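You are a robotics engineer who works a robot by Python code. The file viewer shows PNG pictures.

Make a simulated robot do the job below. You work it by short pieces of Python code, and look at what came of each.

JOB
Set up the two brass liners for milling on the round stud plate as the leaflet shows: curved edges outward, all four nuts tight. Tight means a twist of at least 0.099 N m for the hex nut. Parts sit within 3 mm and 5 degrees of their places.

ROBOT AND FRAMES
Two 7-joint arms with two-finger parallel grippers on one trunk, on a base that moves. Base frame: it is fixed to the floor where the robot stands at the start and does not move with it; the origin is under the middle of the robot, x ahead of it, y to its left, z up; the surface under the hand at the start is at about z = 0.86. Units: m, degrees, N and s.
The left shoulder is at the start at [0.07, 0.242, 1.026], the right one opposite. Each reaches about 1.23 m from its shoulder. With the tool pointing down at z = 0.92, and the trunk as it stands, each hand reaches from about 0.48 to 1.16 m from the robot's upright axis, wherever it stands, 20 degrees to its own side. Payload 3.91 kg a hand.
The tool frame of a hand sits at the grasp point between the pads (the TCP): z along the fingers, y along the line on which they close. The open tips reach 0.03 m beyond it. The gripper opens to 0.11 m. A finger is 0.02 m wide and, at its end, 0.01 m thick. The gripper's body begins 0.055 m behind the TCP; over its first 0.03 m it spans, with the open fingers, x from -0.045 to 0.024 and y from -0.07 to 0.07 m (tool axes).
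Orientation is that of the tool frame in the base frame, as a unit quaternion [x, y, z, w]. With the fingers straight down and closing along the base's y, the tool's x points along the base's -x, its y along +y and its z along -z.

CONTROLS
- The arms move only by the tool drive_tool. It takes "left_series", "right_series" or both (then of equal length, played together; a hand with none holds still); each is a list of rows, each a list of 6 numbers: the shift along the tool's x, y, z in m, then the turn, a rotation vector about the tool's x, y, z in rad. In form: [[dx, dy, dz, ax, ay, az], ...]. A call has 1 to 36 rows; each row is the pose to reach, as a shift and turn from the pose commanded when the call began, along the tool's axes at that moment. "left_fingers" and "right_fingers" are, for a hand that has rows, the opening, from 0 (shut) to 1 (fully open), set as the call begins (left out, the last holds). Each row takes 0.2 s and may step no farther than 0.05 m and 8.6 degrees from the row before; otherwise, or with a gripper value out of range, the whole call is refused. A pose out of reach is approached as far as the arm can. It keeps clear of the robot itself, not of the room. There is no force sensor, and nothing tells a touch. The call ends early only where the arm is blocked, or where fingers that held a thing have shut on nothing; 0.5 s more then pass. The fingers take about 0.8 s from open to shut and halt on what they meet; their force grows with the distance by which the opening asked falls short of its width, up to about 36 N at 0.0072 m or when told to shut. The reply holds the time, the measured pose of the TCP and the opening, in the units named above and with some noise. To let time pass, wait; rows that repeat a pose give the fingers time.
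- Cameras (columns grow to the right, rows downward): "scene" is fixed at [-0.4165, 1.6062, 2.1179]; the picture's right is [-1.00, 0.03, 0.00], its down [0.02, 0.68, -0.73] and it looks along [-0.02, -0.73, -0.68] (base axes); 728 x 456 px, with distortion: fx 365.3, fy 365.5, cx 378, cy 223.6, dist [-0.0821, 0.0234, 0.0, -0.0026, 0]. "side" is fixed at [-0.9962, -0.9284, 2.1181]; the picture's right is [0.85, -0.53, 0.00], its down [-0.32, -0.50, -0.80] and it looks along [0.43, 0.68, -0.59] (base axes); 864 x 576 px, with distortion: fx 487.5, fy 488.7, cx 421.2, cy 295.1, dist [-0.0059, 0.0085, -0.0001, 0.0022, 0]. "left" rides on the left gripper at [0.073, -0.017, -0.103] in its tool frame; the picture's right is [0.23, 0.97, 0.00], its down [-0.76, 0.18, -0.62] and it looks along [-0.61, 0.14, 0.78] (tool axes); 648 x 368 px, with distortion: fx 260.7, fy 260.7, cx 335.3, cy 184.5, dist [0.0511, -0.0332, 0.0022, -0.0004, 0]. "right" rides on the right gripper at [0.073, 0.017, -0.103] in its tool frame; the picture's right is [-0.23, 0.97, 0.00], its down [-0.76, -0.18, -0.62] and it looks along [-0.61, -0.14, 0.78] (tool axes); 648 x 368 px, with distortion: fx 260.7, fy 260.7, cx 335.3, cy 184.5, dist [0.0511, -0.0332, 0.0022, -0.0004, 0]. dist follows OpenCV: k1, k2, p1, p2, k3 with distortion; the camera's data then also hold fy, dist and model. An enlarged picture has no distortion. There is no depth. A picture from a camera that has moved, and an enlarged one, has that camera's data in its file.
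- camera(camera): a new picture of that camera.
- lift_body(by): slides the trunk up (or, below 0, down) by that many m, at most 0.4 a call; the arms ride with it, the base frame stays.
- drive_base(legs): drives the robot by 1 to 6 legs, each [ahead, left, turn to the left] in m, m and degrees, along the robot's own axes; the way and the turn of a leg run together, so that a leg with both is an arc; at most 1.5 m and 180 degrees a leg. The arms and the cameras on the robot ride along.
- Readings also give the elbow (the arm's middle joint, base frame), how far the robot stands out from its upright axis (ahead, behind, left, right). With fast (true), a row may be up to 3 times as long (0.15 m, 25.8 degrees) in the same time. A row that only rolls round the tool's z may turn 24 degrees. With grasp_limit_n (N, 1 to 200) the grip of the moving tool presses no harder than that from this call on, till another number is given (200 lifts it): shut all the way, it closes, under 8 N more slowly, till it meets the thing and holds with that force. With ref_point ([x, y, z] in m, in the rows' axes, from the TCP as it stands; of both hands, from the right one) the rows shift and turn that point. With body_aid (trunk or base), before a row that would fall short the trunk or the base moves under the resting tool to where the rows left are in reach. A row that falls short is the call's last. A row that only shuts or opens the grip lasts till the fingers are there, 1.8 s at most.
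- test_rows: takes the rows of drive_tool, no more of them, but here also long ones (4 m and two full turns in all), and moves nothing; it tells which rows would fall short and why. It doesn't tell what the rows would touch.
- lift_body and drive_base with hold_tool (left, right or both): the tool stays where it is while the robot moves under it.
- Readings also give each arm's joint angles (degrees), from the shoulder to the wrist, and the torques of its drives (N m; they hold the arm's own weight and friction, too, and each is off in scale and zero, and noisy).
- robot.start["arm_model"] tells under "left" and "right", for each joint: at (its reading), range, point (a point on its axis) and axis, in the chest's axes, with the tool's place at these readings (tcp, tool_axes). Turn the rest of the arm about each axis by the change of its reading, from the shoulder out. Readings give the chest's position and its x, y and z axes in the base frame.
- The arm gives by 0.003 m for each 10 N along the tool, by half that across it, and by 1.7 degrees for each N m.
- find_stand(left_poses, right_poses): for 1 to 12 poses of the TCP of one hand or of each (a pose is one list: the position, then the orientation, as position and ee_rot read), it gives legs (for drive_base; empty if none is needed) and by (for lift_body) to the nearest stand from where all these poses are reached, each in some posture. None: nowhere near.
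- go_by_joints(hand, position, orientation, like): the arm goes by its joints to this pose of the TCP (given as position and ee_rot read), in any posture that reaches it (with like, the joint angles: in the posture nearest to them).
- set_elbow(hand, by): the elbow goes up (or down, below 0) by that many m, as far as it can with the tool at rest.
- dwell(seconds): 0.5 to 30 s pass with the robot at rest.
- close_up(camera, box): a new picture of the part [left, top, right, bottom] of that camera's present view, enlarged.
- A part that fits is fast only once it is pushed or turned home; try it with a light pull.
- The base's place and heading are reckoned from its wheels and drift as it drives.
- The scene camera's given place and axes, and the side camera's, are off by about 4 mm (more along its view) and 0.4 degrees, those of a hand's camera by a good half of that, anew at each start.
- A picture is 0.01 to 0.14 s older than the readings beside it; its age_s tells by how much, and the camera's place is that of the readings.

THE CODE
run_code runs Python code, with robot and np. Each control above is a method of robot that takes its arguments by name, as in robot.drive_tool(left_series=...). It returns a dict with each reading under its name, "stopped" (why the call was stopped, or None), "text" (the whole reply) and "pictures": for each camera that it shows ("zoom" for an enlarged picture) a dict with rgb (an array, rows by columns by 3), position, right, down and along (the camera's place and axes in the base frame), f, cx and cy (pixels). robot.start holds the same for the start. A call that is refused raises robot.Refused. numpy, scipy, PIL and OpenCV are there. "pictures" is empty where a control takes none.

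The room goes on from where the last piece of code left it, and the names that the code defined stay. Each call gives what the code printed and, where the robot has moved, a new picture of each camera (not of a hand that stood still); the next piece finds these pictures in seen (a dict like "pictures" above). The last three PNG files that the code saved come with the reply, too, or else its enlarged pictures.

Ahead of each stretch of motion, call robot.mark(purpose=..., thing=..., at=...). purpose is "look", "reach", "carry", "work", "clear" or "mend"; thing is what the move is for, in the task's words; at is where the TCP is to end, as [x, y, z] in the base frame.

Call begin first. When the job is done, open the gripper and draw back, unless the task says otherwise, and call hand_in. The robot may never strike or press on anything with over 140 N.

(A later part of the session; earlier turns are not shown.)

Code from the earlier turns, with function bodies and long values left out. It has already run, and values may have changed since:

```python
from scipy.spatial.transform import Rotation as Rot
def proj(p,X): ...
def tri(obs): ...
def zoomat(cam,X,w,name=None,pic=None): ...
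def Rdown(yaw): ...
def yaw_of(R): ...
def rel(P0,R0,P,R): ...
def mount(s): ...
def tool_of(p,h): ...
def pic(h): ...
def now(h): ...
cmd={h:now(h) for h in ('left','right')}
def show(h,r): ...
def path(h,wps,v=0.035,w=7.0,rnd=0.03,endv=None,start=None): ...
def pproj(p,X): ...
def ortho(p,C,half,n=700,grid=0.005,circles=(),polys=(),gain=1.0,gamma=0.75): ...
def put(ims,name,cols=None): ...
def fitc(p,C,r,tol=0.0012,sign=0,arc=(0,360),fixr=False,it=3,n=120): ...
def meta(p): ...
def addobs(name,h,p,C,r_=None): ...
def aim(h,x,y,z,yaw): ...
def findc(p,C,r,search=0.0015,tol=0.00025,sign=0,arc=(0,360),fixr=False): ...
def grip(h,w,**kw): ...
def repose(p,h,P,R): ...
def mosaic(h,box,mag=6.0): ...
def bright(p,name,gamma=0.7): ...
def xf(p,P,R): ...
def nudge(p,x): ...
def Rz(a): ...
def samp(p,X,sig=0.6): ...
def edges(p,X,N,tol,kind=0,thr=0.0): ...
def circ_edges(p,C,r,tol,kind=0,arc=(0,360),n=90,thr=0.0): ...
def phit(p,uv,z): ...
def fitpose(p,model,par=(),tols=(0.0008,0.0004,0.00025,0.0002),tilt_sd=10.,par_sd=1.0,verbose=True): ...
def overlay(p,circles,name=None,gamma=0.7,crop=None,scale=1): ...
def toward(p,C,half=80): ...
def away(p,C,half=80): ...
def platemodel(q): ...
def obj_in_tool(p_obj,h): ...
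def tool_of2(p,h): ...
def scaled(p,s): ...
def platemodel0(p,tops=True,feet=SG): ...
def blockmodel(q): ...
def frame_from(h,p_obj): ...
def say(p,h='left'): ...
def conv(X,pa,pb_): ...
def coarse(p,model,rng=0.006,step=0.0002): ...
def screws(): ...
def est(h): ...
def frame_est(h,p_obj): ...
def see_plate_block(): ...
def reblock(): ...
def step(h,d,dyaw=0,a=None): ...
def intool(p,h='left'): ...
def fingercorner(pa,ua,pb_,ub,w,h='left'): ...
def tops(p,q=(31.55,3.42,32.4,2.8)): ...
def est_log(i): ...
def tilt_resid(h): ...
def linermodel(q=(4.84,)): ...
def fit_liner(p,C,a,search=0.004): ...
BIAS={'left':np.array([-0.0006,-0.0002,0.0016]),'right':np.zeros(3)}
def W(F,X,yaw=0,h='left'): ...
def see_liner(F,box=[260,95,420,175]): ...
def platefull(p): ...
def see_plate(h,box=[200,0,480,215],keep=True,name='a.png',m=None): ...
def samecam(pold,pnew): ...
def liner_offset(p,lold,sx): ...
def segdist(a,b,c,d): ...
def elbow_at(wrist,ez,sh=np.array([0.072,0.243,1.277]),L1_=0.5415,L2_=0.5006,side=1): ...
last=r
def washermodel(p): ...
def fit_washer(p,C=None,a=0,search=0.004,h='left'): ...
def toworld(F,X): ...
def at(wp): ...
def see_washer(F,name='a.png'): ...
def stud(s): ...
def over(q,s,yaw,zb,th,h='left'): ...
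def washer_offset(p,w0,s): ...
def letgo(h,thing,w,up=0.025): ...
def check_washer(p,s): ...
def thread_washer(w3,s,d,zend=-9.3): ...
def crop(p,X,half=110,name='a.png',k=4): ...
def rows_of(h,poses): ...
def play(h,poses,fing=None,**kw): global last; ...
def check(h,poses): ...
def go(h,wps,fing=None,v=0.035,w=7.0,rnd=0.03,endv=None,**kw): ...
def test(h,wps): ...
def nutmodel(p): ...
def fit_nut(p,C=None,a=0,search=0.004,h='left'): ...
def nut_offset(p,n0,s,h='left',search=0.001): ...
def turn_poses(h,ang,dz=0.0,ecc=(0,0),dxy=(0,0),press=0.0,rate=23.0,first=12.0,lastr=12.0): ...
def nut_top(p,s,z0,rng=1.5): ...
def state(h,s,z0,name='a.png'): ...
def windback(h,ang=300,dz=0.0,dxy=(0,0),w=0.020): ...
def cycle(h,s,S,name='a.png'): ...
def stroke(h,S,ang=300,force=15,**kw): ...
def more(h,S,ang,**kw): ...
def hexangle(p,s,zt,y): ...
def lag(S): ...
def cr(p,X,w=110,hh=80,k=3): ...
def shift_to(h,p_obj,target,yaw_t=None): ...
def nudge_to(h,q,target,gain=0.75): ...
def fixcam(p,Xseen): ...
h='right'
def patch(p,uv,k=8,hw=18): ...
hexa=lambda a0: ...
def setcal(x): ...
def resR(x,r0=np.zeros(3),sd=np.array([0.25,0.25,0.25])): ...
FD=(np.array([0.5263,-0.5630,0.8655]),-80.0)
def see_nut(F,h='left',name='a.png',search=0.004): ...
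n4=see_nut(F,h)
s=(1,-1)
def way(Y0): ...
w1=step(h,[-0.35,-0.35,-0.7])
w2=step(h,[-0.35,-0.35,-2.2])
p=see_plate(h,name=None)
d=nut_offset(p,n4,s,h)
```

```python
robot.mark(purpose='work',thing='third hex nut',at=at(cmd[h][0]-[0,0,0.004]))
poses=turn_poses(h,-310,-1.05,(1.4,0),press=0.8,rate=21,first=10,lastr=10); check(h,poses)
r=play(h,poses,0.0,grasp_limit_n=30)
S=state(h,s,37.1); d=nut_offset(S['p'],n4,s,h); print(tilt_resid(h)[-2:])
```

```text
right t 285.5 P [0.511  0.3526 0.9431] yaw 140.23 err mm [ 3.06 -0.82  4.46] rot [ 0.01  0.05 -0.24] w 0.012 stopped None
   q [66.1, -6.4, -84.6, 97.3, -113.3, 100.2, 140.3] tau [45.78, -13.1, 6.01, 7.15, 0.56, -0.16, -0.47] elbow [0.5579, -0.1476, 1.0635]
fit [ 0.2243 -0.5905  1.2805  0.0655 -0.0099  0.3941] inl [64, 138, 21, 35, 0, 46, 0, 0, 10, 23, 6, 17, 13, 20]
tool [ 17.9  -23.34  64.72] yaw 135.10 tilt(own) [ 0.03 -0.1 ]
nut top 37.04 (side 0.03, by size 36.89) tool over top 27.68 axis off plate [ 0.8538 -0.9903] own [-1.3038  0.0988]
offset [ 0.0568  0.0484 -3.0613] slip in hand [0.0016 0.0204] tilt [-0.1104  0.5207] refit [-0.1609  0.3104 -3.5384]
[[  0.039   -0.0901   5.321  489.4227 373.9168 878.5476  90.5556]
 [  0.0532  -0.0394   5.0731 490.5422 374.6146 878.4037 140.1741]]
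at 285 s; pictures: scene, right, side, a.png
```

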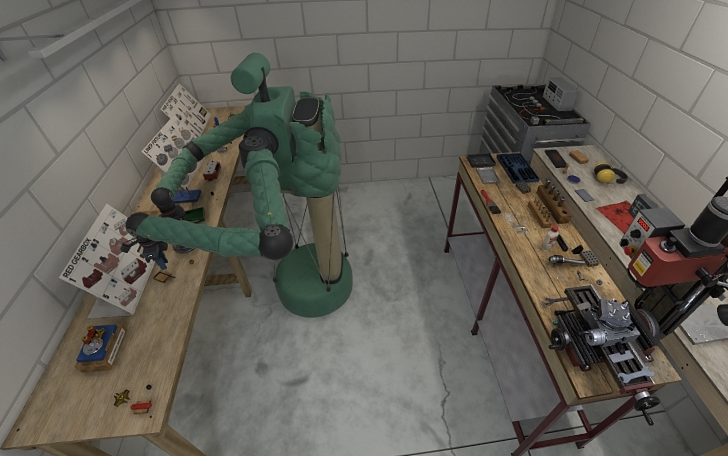

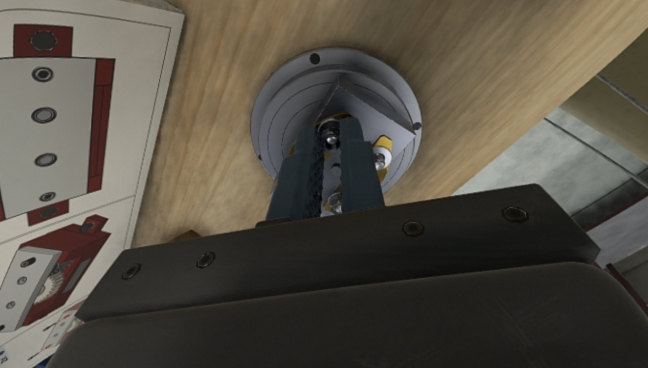

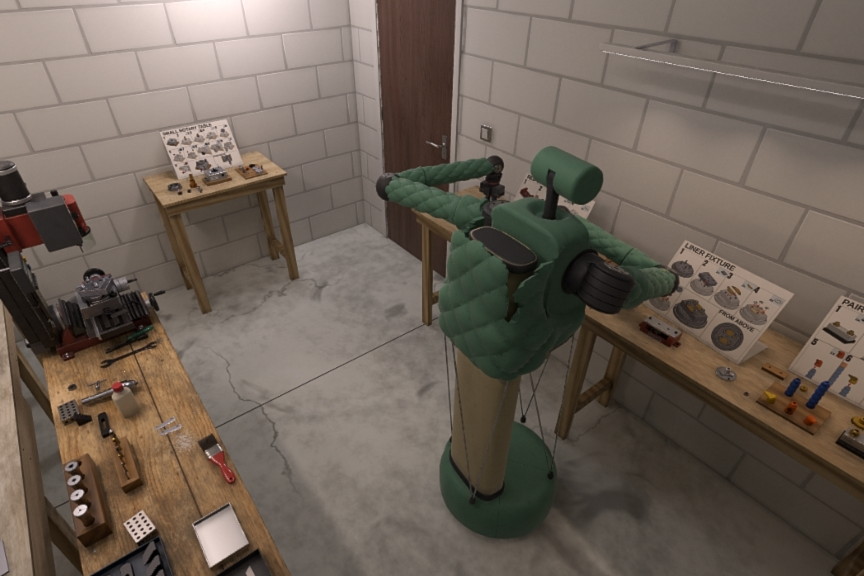

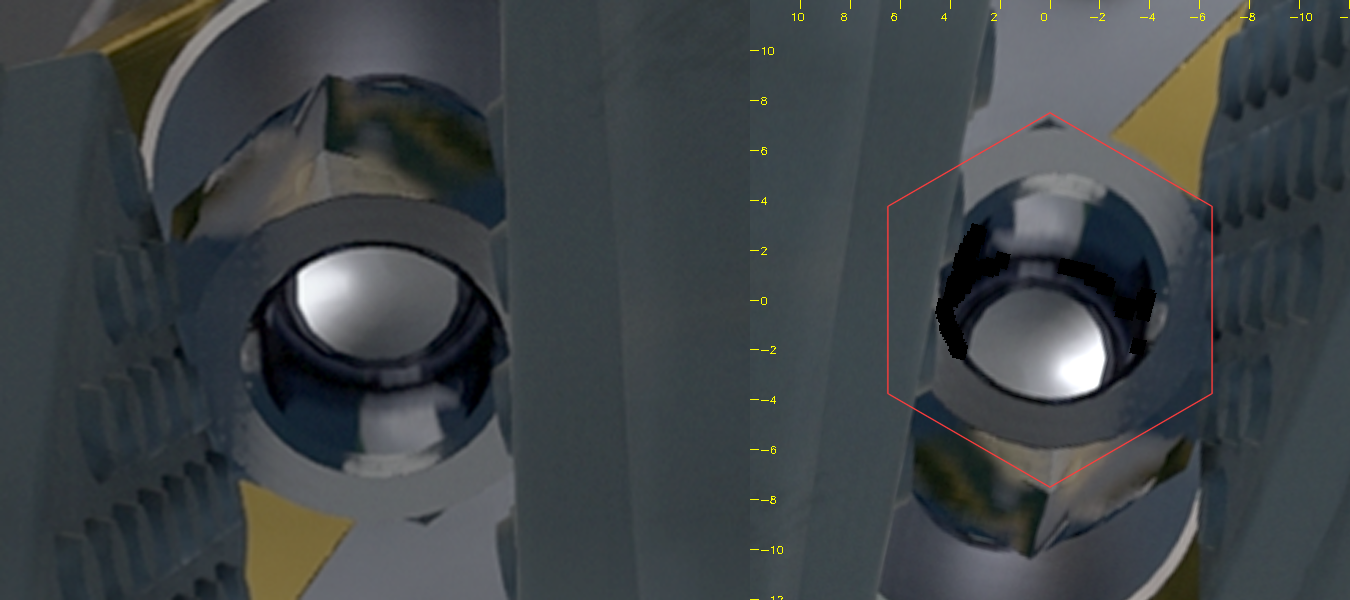

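```python
r=windback(h,300,0.3,tuple(-0.5*S['e']),w=0.025); S=state(h,s,S['z']); lag(S)
```

```text
right t 289.1 P [0.5074 0.3527 0.943 ] yaw 80.93 err mm [-0.01 -1.12  4.14] rot [-0.03  0.26  0.46] w 0.025 stopped None
   q [86.0, -7.5, -101.6, 97.3, -95.7, 79.3, -155.0] tau [50.25, -1.37, 8.73, 1.28, 0.11, -0.02, -0.18] elbow [0.6018, -0.1376, 1.2305]
fit [ 0.1948 -0.1582  0.1596  0.0666 -0.0591 -0.0988] inl [75, 136, 0, 49, 9, 45, 8, 2, 10, 25, 27, 23, 27, 38]
tool [ 16.94 -22.79  63.61] yaw 75.28 tilt(own) [0.2  0.01]
nut top 37.18 (side 0.03, by size 37.09) tool over top 26.43 axis off plate [-0.1603 -0.4338] own [-0.4603  0.0448]
lag 0.75 nut angle mod 60: 16.0
at 289 s; pictures: scene, right, side, a.png
```

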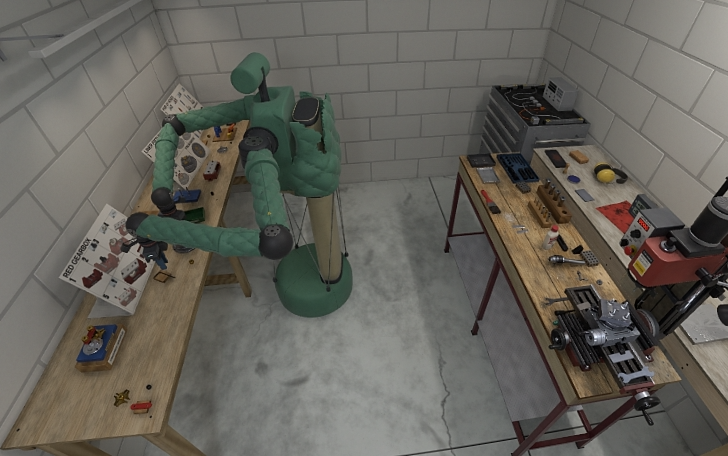

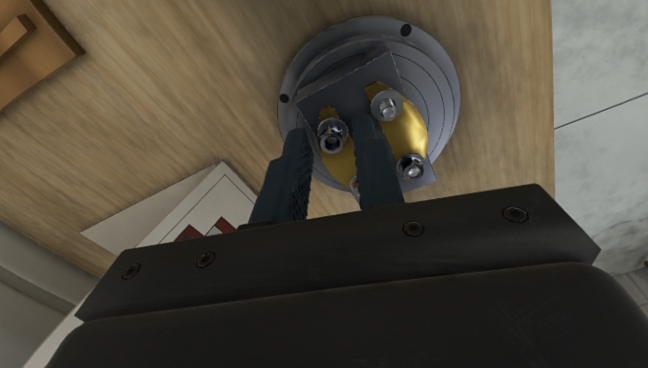

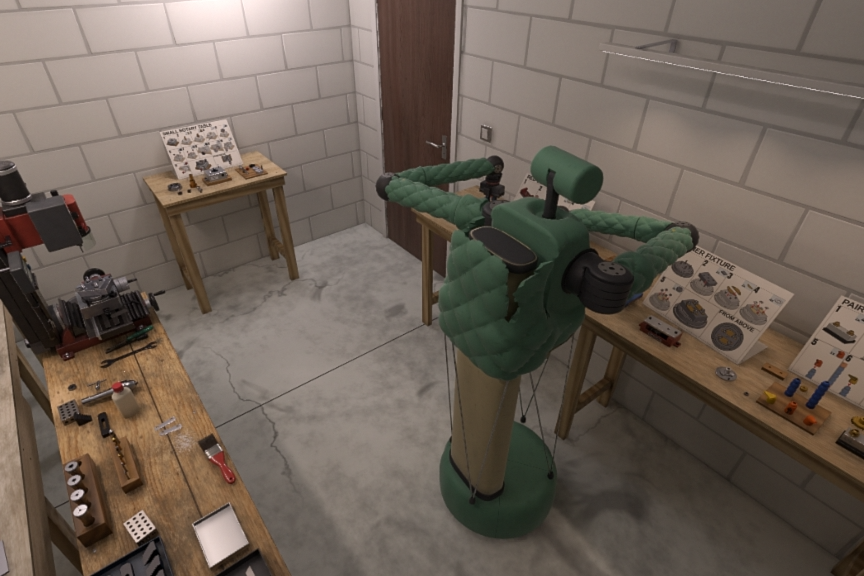

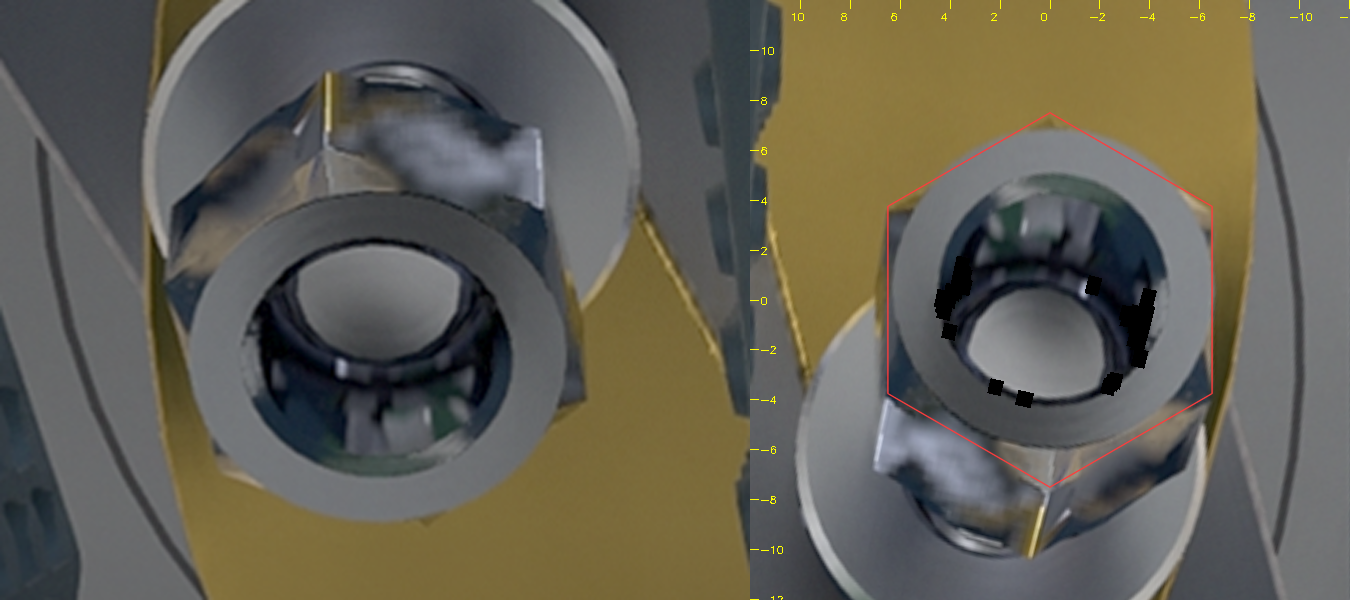

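```python
def cycle(h,s,S,name='a.png',w=0.023):
    z=S['z']; ov=S['over']; ex=S['eo'][0]
    r=stroke(h,S); S=state(h,s,z-1.04,None); globals()['Smid']=S
    assert r['stopped'] is None and abs(S['z']-(z-1.04))<0.35 and r[h+'_width']<0.0135 and r[h+'_elbow'][2]>1.04,'check'
    r=windback(h,300,np.clip(26.4-ov,-0.9,0.9)*0.7,tuple(Rz(S['y']).apply([-ex*0.7,0,0])[:2]),w); return state(h,s,S['z'],name)
for i in range(4):
    assert abs(S['eo'][1])<1.7 and abs(S['eo'][0])<2.5 and 24.6<S['over']<27.9 and last[h+'_elbow'][2]>1.18
    S=cycle(h,s,S); l=lag(S); assert abs(l)<8
```

```text
right t 293.1 P [0.5093 0.3532 0.9427] yaw 140.35 err mm [ 1.42 -0.85  4.88] rot [-0.17  0.01 -0.12] w 0.0129 stopped None
   q [66.9, -6.4, -85.5, 97.2, -112.6, 99.3, 140.5] tau [50.03, -12.11, 7.64, 6.15, -0.12, -0.03, -0.61] elbow [0.5623, -0.1443, 1.0709]
fit [-0.0959 -0.1684  0.3877  0.1507  0.0482  0.2569] inl [67, 132, 24, 37, 1, 46, 0, 0, 4, 26, 7, 16, 13, 17]
tool [ 17.23 -22.68  63.02] yaw 135.02 tilt(own) [0.01 0.04]
nut top 35.99 (side 0.04, by size 35.65) tool over top 27.03 axis off plate [ 0.2397 -0.3703] own [-0.4313  0.0926]
right t 296.7 P [0.5093 0.3538 0.9413] yaw 80.68 err mm [ 1.61 -0.47  3.49] rot [0.15 0.13 0.22] w 0.0224 stopped None
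   q [86.3, -7.5, -101.8, 97.3, -95.6, 78.9, -154.8] tau [50.29, -2.67, 9.05, 2.02, 0.38, 0.02, -0.3] elbow [0.6002, -0.1355, 1.2344]
fit [-0.0367 -0.3438  1.0649 -0.0064  0.0224  0.0902] inl [77, 135, 2, 41, 5, 47, 3, 0, 7, 27, 27, 25, 28, 38]
tool [ 17.65 -22.47  62.41] yaw 75.22 tilt(own) [ 0.1  -0.13]
nut top 36.13 (side 0.02, by size 35.99) tool over top 26.28 axis off plate [ 0.6172 -0.0607] own [ 0.0988 -0.6123]
lag 0.5 nut angle mod 60: 15.7
right t 300.8 P [0.5084 0.3529 0.9405] yaw 140.36 err mm [ 1.15 -1.37  3.7 ] rot [ 0.17  0.01 -0.1 ] w 0.0123 stopped None
   q [67.4, -6.3, -86.1, 97.3, -112.1, 98.4, 140.7] tau [49.62, -10.96, 8.06, 4.71, -0.06, 0.01, -0.25] elbow [0.5642, -0.147, 1.075]
fit [-0.1045 -0.2936  0.4129  0.1475 -0.0004  0.1504] inl [65, 133, 23, 39, 0, 46, 1, 1, 15, 30, 9, 19, 13, 19]
tool [ 16.78 -22.37  61.69] yaw 135.05 tilt(own) [-0.17 -0.16]
nut top 35.01 (side 0.04, by size 34.66) tool over top 26.68 axis off plate [-0.2179  0.0811] own [0.2115 0.0966]
right t 304.4 P [0.5074 0.3544 0.9395] yaw 80.73 err mm [0.06 0.22 2.62] rot [0.12 0.1  0.26] w 0.0227 stopped None
   q [86.2, -7.8, -102.1, 97.2, -95.7, 78.7, -154.7] tau [50.28, -1.53, 8.46, 1.93, 0.27, 0.02, -0.19] elbow [0.5993, -0.1328, 1.2343]
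fit [-0.1172 -0.3122  0.913  -0.0005 -0.0101  0.2148] inl [59, 134, 2, 52, 6, 42, 7, 0, 15, 32, 25, 26, 27, 37]
tool [ 16.11 -21.01  60.45] yaw 75.41 tilt(own) [ 0.05 -0.05]
nut top 35.12 (side 0.02, by size 34.95) tool over top 25.33 axis off plate [-0.9073  1.3486] own [1.0765 1.2178]
lag 0.25 nut angle mod 60: 15.7
right t 308.7 P [0.5077 0.353  0.9373] yaw 140.28 err mm [ 0.83 -0.75  1.45] rot [ 0.31  0.33 -0.19] w 0.0126 stopped None
   q [67.6, -6.2, -86.4, 97.2, -111.7, 97.8, 140.9] tau [51.35, -9.81, 10.09, 5.52, -0.42, 0.52, -0.47] elbow [0.5654, -0.1486, 1.0788]
fit [ 0.393  -0.8014  1.7694  0.0796 -0.0624  0.163 ] inl [67, 136, 19, 39, 1, 45, 0, 0, 24, 38, 6, 14, 13, 20]
tool [ 16.33 -21.86  59.69] yaw 134.95 tilt(own) [-0.09 -0.47]
nut top 33.97 (side 0.02, by size 33.67) tool over top 25.72 axis off plate [-0.8073  0.6702] own [1.0447 0.0979]
right t 312.7 P [0.5097 0.3521 0.9386] yaw 80.79 err mm [ 2.17 -1.16  2.14] rot [-0.03  0.12  0.32] w 0.0229 stopped None
   q [86.4, -7.6, -102.2, 97.2, -95.5, 78.6, -154.9] tau [50.69, -2.31, 9.09, 2.23, 0.21, 0.08, -0.48] elbow [0.6013, -0.1354, 1.2351]
fit [-0.1303 -0.3815  1.022  -0.0026 -0.0228  0.2268] inl [70, 136, 4, 44, 7, 52, 1, 1, 23, 38, 25, 23, 28, 37]
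tool [ 17.59 -22.99  60.22] yaw 75.41 tilt(own) [ 0.08 -0.02]
nut top 34.06 (side 0.02, by size 33.85) tool over top 26.16 axis off plate [ 0.5597 -0.6428] own [-0.4811 -0.7036]
lag 0.5 nut angle mod 60: 15.9
right t 317.1 P [0.51   0.3532 0.9377] yaw 140.03 err mm [ 2.37 -0.26  2.31] rot [-0.01  0.17 -0.44] w 0.0127 stopped None
   q [68.0, -6.2, -86.8, 97.1, -111.5, 97.6, 141.2] tau [48.72, -15.79, 8.04, 7.91, 0.46, -0.57, -0.4] elbow [0.5641, -0.1479, 1.0789]
fit [ 0.2233 -0.4955  1.0064  0.115  -0.0252  0.1103] inl [63, 132, 22, 38, 0, 44, 0, 0, 25, 38, 9, 9, 13, 17]
tool [ 17.96 -23.45  59.17] yaw 134.72 tilt(own) [-0.02 -0.18]
nut top 32.90 (side 0.02, by size 32.71) tool over top 26.27 axis off plate [ 0.9006 -1.0472] own [-1.3778  0.0969]
right t 321.0 P [0.5094 0.3513 0.9394] yaw 80.69 err mm [ 2.04 -2.35  3.78] rot [ 0.14 -0.21  0.22] w 0.0228 stopped None
   q [86.6, -7.6, -102.3, 97.4, -95.6, 78.4, -154.6] tau [51.0, -2.77, 8.82, 2.03, 0.13, 0.14, -0.39] elbow [0.597, -0.1355, 1.2389]
fit [-0.1534  0.0425  0.1284  0.0426 -0.0632  0.1615] inl [75, 132, 0, 42, 2, 52, 2, 0, 32, 39, 27, 26, 27, 36]
tool [ 17.44 -22.77  60.11] yaw 75.33 tilt(own) [-0.22 -0.23]
nut top 32.98 (side 0.03, by size 32.83) tool over top 27.12 axis off plate [ 0.5771 -0.3513] own [-0.1937 -0.6473]
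lag 0.5 nut angle mod 60: 15.8
at 321 s; pictures: scene, right, side, a.png
```

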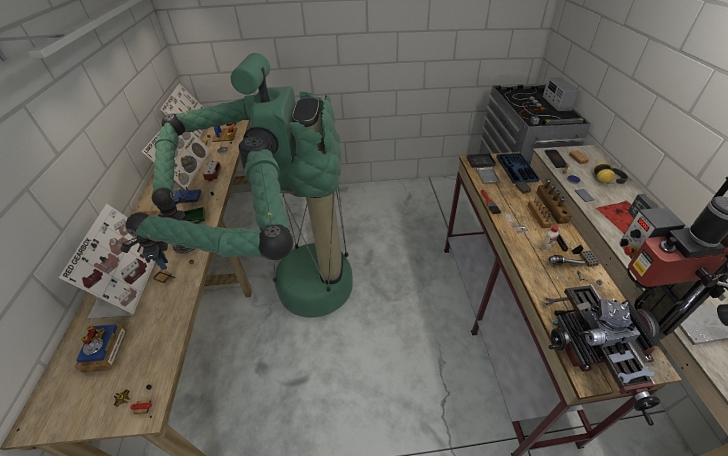

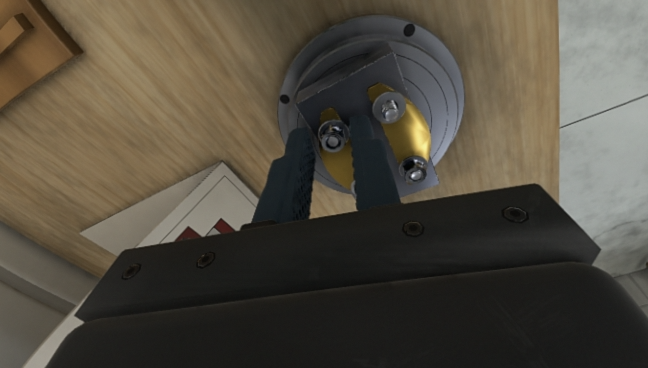

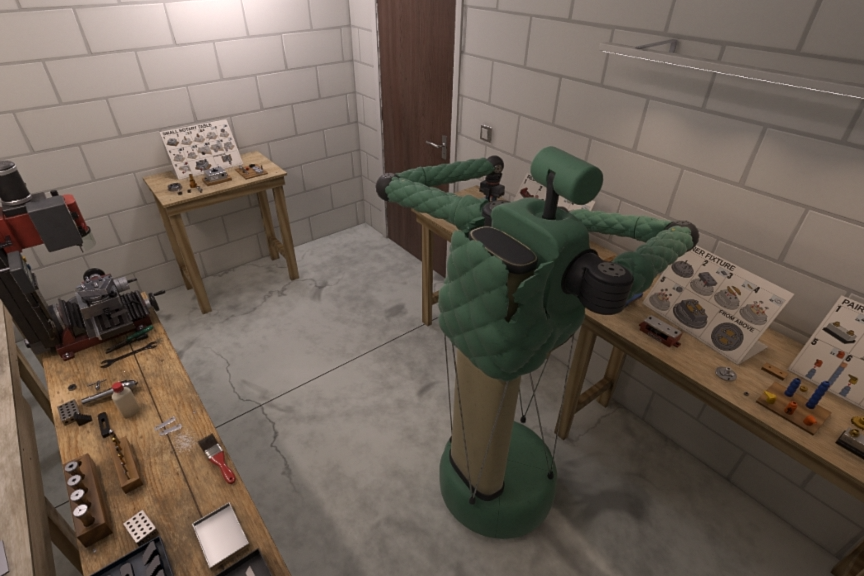

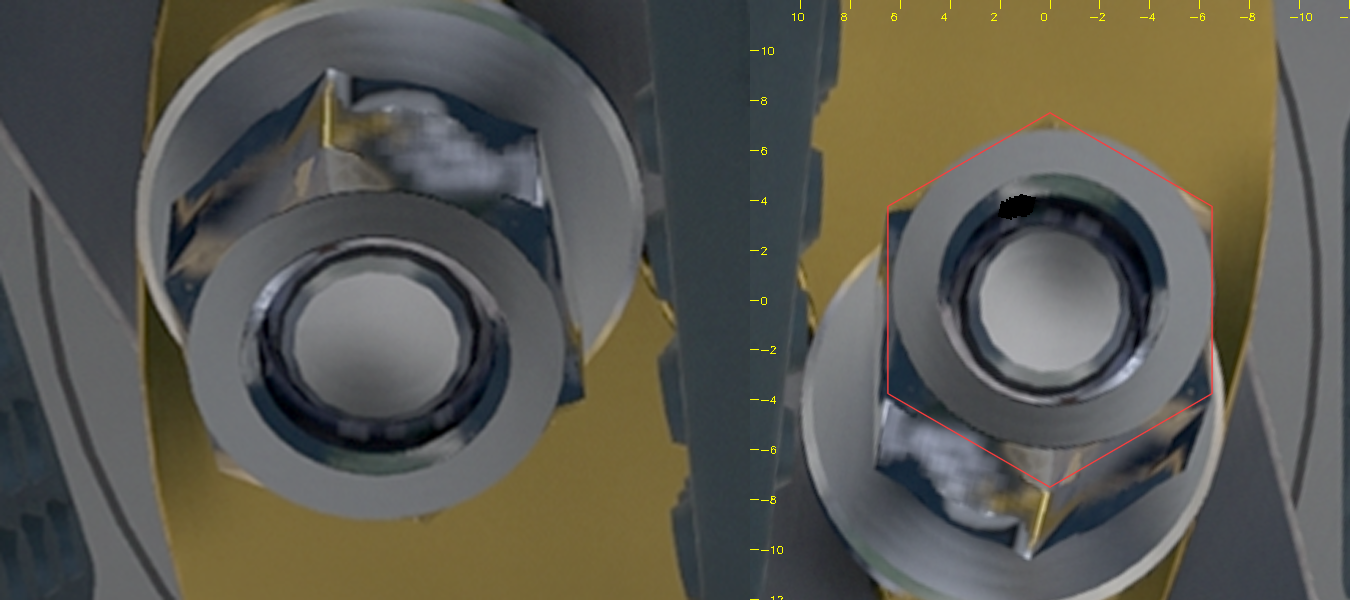

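```python
r=stroke(h,S,306,200,lastr=7); S=state(h,s,31.95); lag(S)
```

```text
right t 324.8 P [0.5087 0.3535 0.939 ] yaw 134.81 err mm [ 1.55 -0.26  4.44] rot [ 0.2  -0.23  0.35] w 0.0118 stopped None
   q [68.0, -6.2, -86.8, 97.4, -111.9, 97.7, 146.7] tau [47.33, -12.31, 6.94, 6.45, 0.92, 0.09, -0.13] elbow [0.5665, -0.1466, 1.0748]
fit [ 0.0947 -0.2188  0.6343  0.0654  0.0509  0.2017] inl [54, 136, 18, 43, 0, 45, 1, 4, 23, 30, 4, 2, 18, 32]
tool [ 16.84 -22.57  59.62] yaw 129.50 tilt(own) [-0.33  0.04]
nut top 31.91 (side 0.02, by size 31.50) tool over top 27.71 axis off plate [-0.0237 -0.1547] own [-0.1044  0.1167]
lag 2.0 nut angle mod 60: 11.5
at 325 s; pictures: scene, right, side, a.png
```

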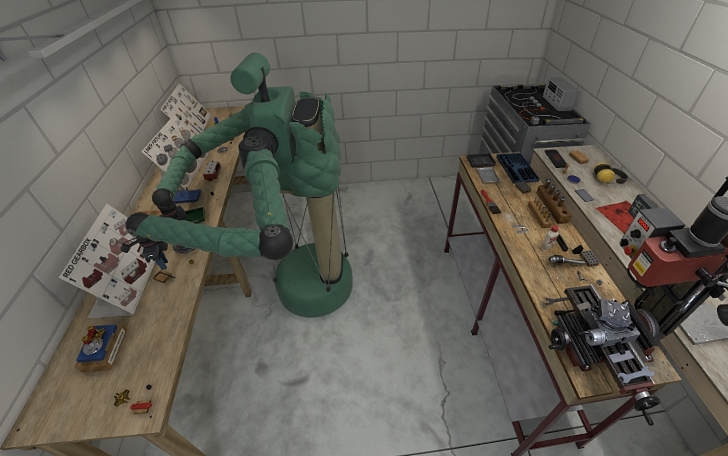

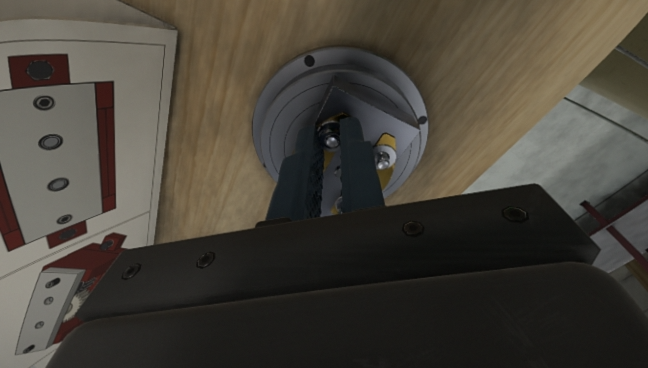

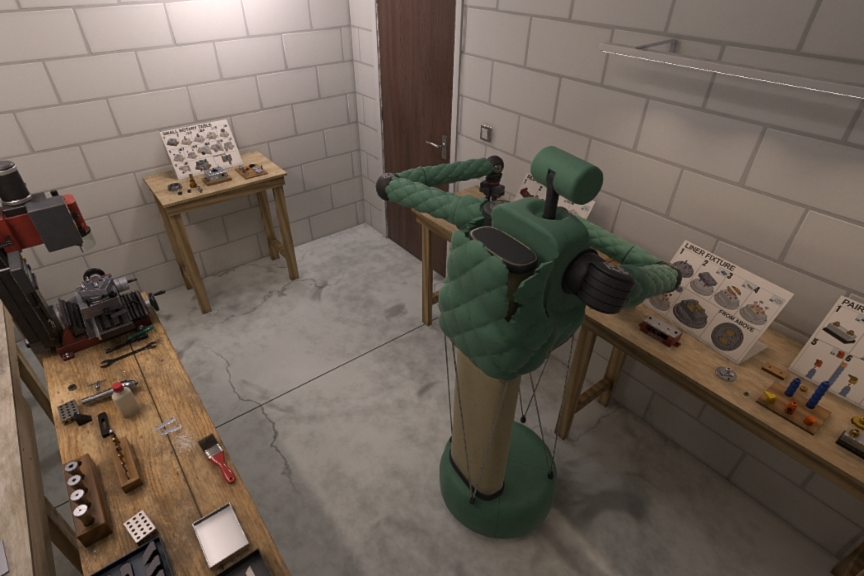

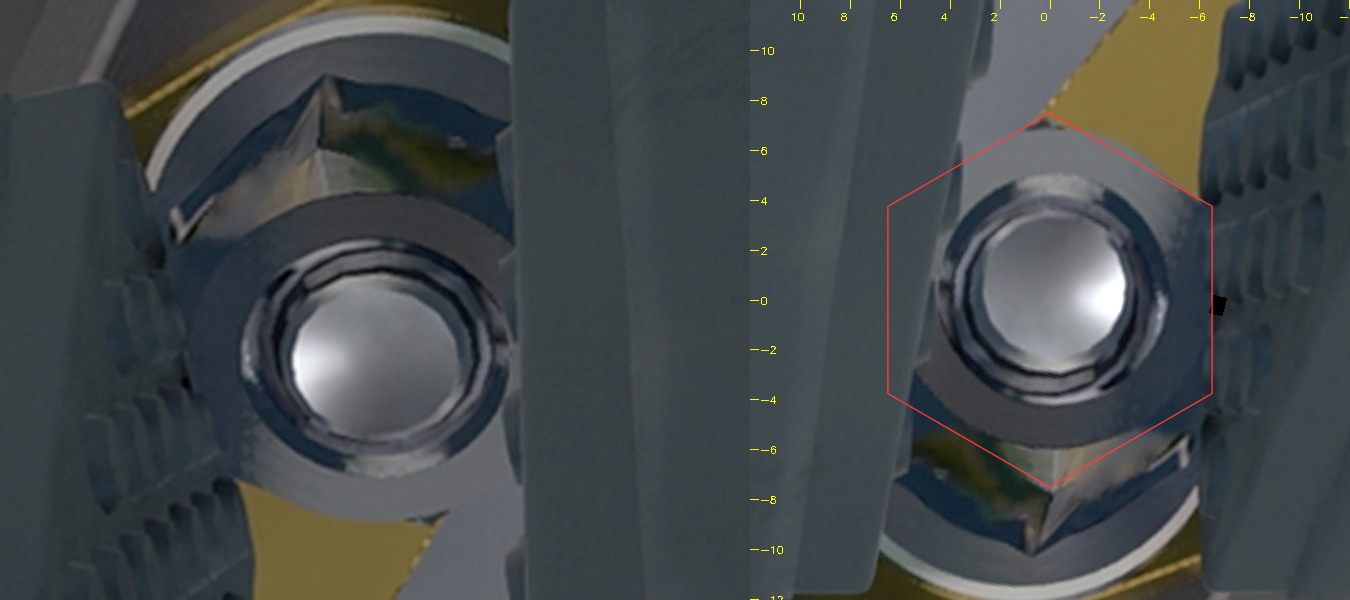

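```python
poses=turn_poses(h,-3.5,0,(-S['eo'][0],0))[-1:]; check(h,poses); r=play(h,poses)
S=state(h,s,31.9); lag(S)
P0=cmd[h][0]; y0=yaw_of(cmd[h][1])-360; print(y0)
F=FD
wps=[(P0[0],P0[1],0.985,y0),(0.508,0.28,1.02,y0+25),(0.52,-0.52,1.0,-85),W(F,[0,0,85],0,h),W(F,[0,0,44],0,h)]
print(test(h,wps)); print(robot.test_rows(right_series=rows_of(h,path(h,wps,0.043,8,0.03))))
```

```text
right t 325.3 P [0.508  0.3521 0.9383] yaw 131.49 err mm [ 0.79 -1.72  3.75] rot [ 0.01 -0.22  0.53] w 0.0119 stopped None
   q [67.7, -6.3, -86.5, 97.3, -112.1, 98.1, 149.8] tau [47.09, -12.06, 7.91, 5.98, 0.47, -0.14, -0.12] elbow [0.5679, -0.1449, 1.0759]
fit [ 0.1205 -0.3319  0.9451  0.0893 -0.0132  0.4259] inl [57, 139, 15, 44, 0, 45, 1, 3, 20, 30, 1, 2, 18, 29]
tool [ 16.84 -22.49  59.59] yaw 126.45 tilt(own) [-0.25  0.08]
nut top 31.91 (side 0.02, by size 31.61) tool over top 27.68 axis off plate [-0.0358 -0.1171] own [-0.073   0.0983]
lag 2.5 nut angle mod 60: 8.9
-229.0327209900058
every row is in reach
{'stopped': None, 'text': 'every row is in reach', 'every row is in reach': '', 'pictures': {}}
at 325 s; pictures: scene, right, side, a.png
```

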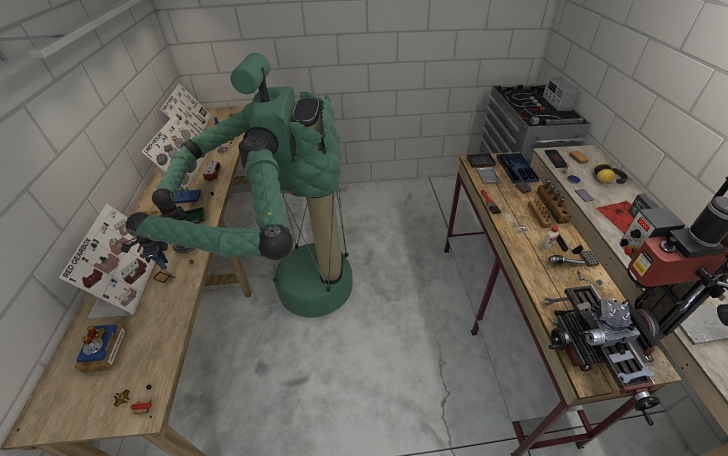

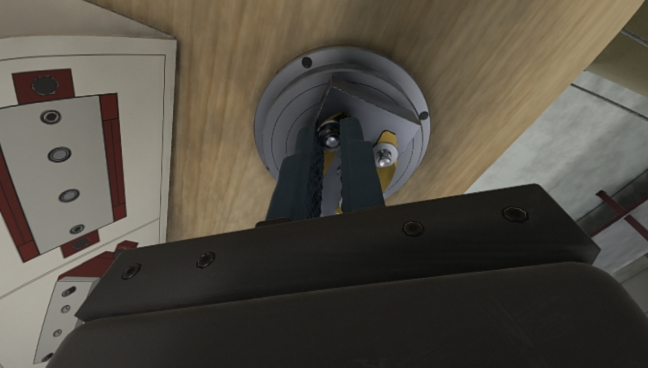

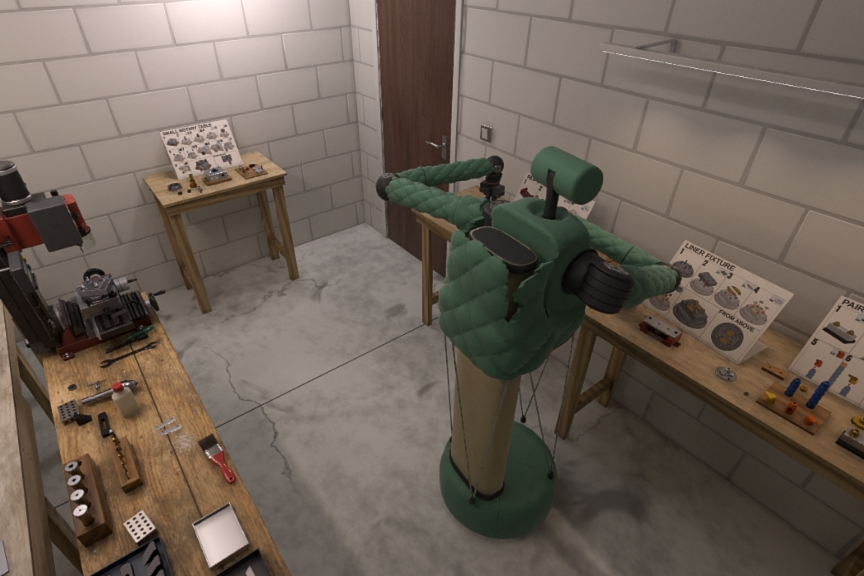

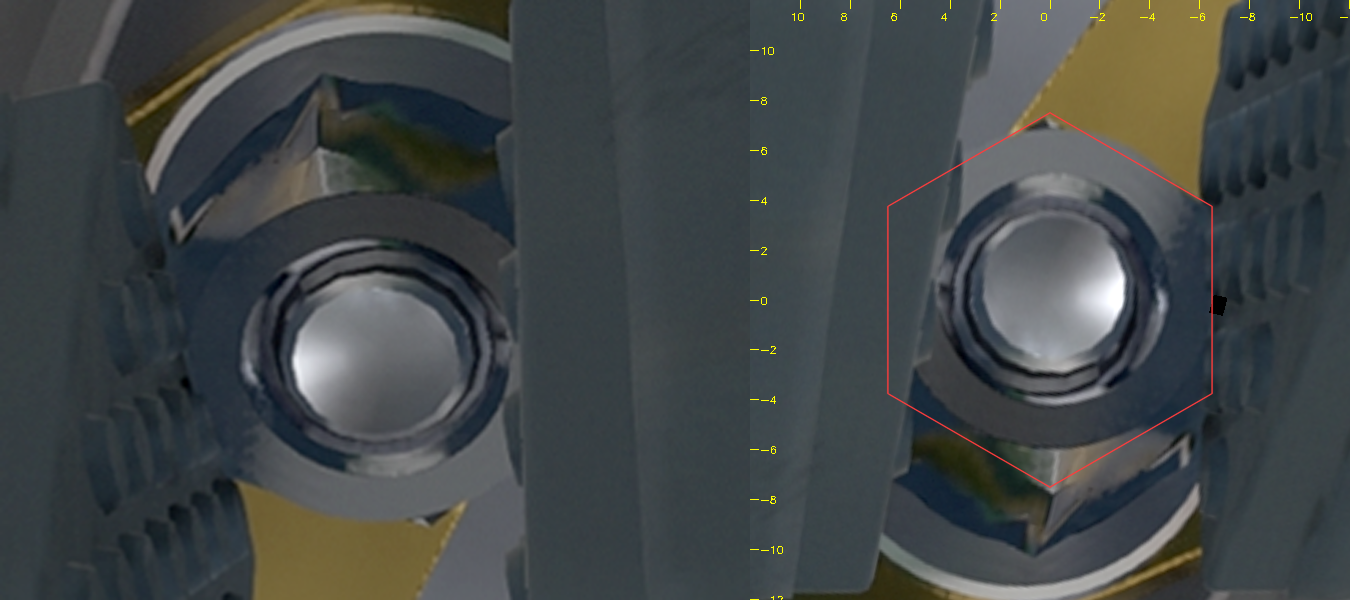

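```python
def fk(h,q):
    M=robot.start['arm_model'][h]; dq=np.radians(np.array(q)-M['at']); R=np.eye(3); t=np.zeros(3); Ps=[];As=[]
    for i in range(7):
        p_=np.array(M['point'][i]); a_=np.array(M['axis'][i]); a_=a_/np.linalg.norm(a_)
        Ps.append(R@p_+t); As.append(R@a_); Ri=Rot.from_rotvec(a_*dq[i]).as_matrix(); t=t+R@(p_-Ri@p_); R=R@Ri
    C=np.array(last['chest position']); A=np.array(last['chest axes']).T
    return C+A@(R@np.array(M['tcp'])+t),Rot.from_matrix(A@R@np.array(M['tool_axes']).T),C+np.array(Ps)@A.T,np.array(As)@A.T
def simelbow(h,q,poses):
    q=np.array(q,float); out=[]
    for P,R in poses:
        for it in range(12):
            p_,r_,Ps,As=fk(h,q); J=np.vstack([np.cross(As,p_-Ps).T,As.T]); e=np.r_[P-p_,(R*r_.inv()).as_rotvec()]
            q+=np.degrees(np.linalg.pinv(J)@e)*0.4
        out.append(np.r_[fk(h,q)[2][3],q[5:]])
    return np.array(out)
print(fk(h,last['right_joint angles'])[0],fk(h,last['right_joint angles'])[2][3])
print(simelbow(h,last['right_joint angles'],turn_poses(h,300))[::3])
print(simelbow(h,last['right_joint angles'],path(h,wps,0.043,8,0.03))[::2])
```

```text
[0.5014 0.3538 0.9453] [ 0.5624 -0.1397  1.0794]
[[   0.5647   -0.1418    1.0841   96.1617  137.6511]
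 [   0.5817   -0.1411    1.1357   89.8455   70.7336]
 [   0.5904   -0.1372    1.1753   84.9965    2.8766]
 [   0.5944   -0.1325    1.205    81.3302  -65.4905]
 [   0.5962   -0.1281    1.2271   78.593  -134.1464]]
[[  0.5631  -0.1401   1.0809  98.3539 149.4711]
 [  0.5752  -0.1577   1.1056 100.4922 143.5584]
 [  0.5858  -0.2037   1.1238 100.6769 129.0369]
 [  0.586   -0.2871   1.13    99.9716 115.4426]
 [  0.5715  -0.3755   1.138   98.738  100.9687]
 [  0.5408  -0.465    1.1499  97.0748  84.6342]
 [  0.4922  -0.5518   1.1656  94.9854  66.2735]
 [  0.426   -0.6302   1.185   92.4933  45.8813]
 [  0.3468  -0.6936   1.2069  89.6952  23.7289]
 [  0.2636  -0.7376   1.2296  86.789    0.3691]
 [  0.1867  -0.7628   1.2507  84.0287 -23.5297]
 [  0.1239  -0.7738   1.2683  81.6311 -47.4114]
 [  0.0941  -0.7761   1.2746  76.9711 -66.0904]
 [  0.1022  -0.7756   1.2682  72.1005 -68.9698]]
at 325 s; pictures: none, as the robot has not moved
```

```python
BIAS['right']=np.array([0.0005,-0.0008,0.002])
letgo(h,'third hex nut',0.023)
wps=[(P0[0],P0[1],0.99,y0),(0.508,0.28,1.02,y0+25),(0.52,-0.52,1.0,-85),W(F,[0,0,85],0,h),W(F,[0,0,43],0,h)]
robot.mark(purpose='reach',thing='fourth hex nut',at=at(W(F,[0,0,26.5],0,h)))
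go(h,wps,v=0.043,w=8.0,rnd=0.035)
n1=see_nut(F,h,search=0.006)
```

```text
right t 326.5 P [0.5074 0.3524 0.9635] yaw 130.93 err mm [ 0.21 -1.41  3.97] rot [-0.01 -0.15 -0.03] w 0.0232 stopped None
   q [68.8, -6.5, -85.0, 98.1, -110.6, 99.7, 151.0] tau [46.62, -11.46, 8.4, 5.09, 0.18, 0.07, -0.43] elbow [0.5694, -0.1443, 1.0877]
right t 333.1 P [ 0.5279 -0.563   0.9074] yaw -79.94 err mm [ 2.09 -0.78  0.85] rot [ 0.26 -0.15  0.06] w 0.0232 stopped None
   q [64.1, 90.2, -85.4, 120.3, -100.9, 71.3, -68.1] tau [18.32, 23.84, 7.72, 3.55, 0.01, 0.08, -0.42] elbow [0.1048, -0.7828, 1.2609]
fit [-0.1525 -0.0283  0.3142 -0.0001  0.0003 -0.    ] inl [102, 93]
tool [ 1.48  0.52 42.14] yaw 0.02 tilt(own) [0.19 0.27]
at 333 s; pictures: scene, right, side, a.png
```

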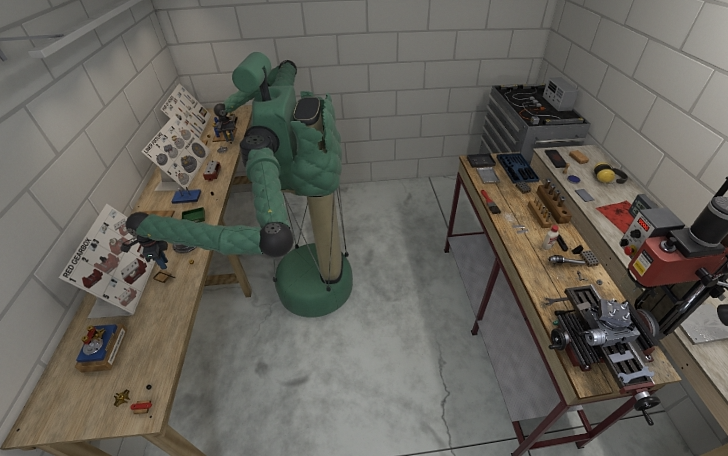

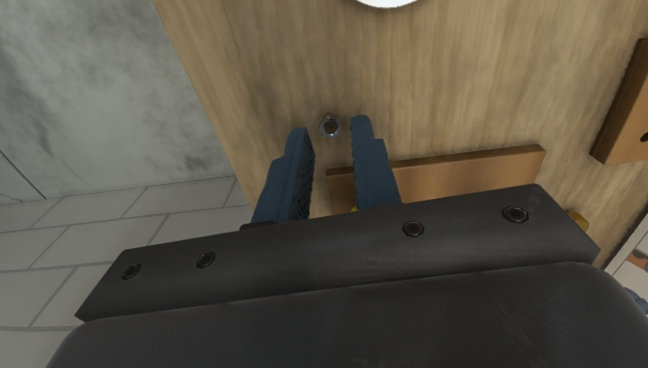

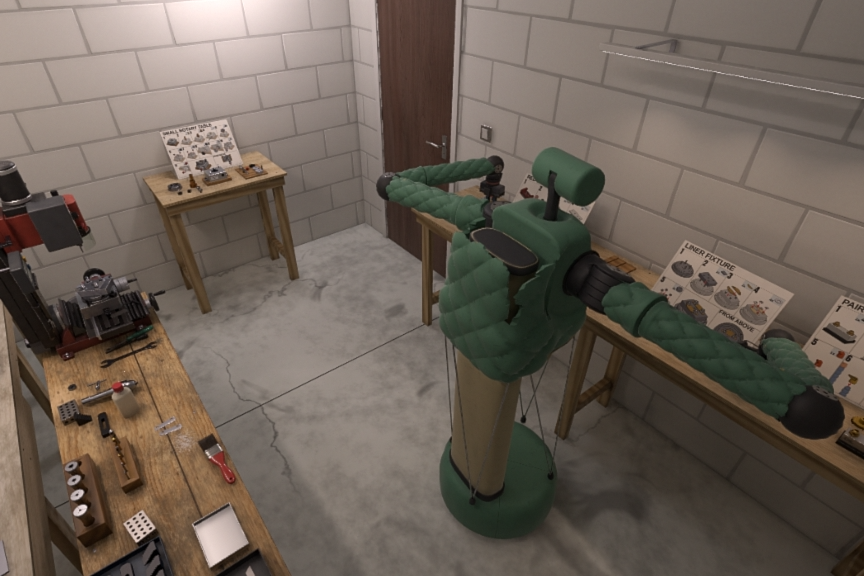

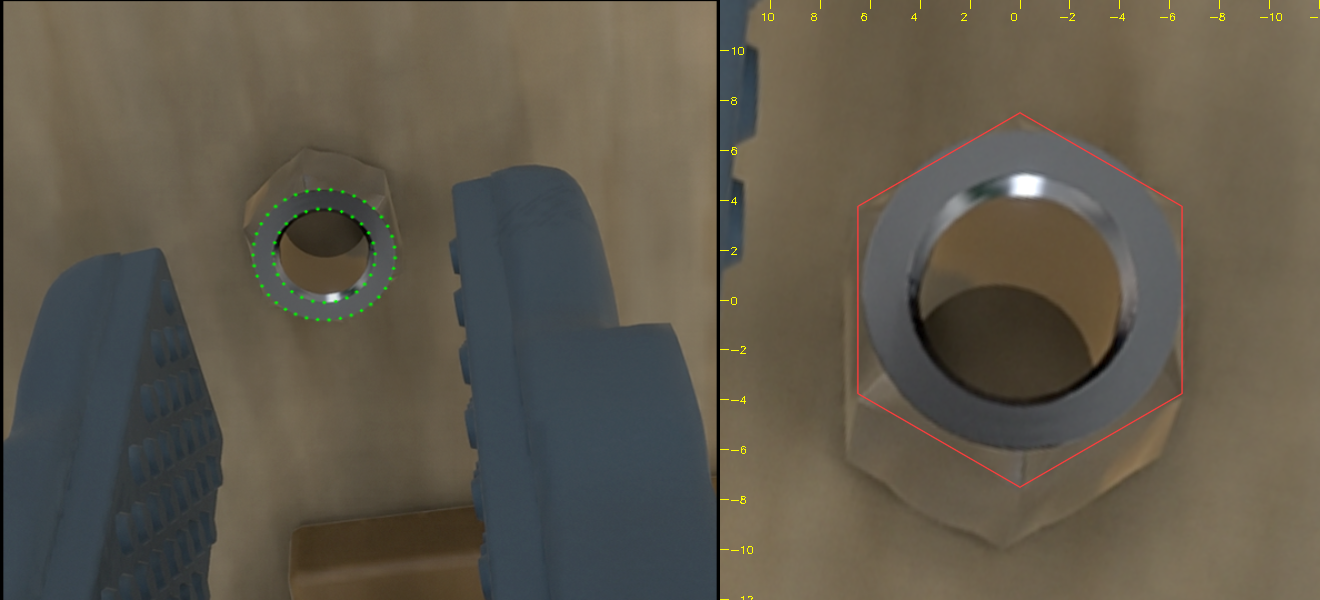

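```python
F=frame_est(h,n1); F=(F[0],F[1]+1)
go(h,[shift_to(h,n1,np.array([0.0004,0.0001,0.036]),1),shift_to(h,n1,np.array([0.0004,0.0001,0.0259]),1)],v=0.012,endv=0.004)
n2=see_nut(F,h); T=tool_of2(n2,h)[0]*1e3
if abs(T[0])<1.7 and abs(T[1])<1.7 and 24.9<T[2]<27.4:
    grip(h,0.0,grasp_limit_n=20); n4=see_nut(F,h)
```

```text
right t 333.9 P [ 0.5252 -0.5611  0.8915] yaw -78.95 err mm [0.02 0.16 1.2 ] rot [ 0.25 -0.17  0.07] w 0.0232 stopped None
   q [62.9, 89.5, -86.1, 119.9, -102.1, 69.9, -68.4] tau [19.85, 23.87, 7.13, 2.82, 0.3, -0.2, -0.44] elbow [0.108, -0.7814, 1.258]
fit [ 0.249  -0.0367 -0.5097 -0.0002  0.0009 -0.0001] inl [115, 95]
tool [-2.    0.2  25.29] yaw -0.04 tilt(own) [0.16 0.22]
at 334 s; pictures: scene, right, side, a.png
```

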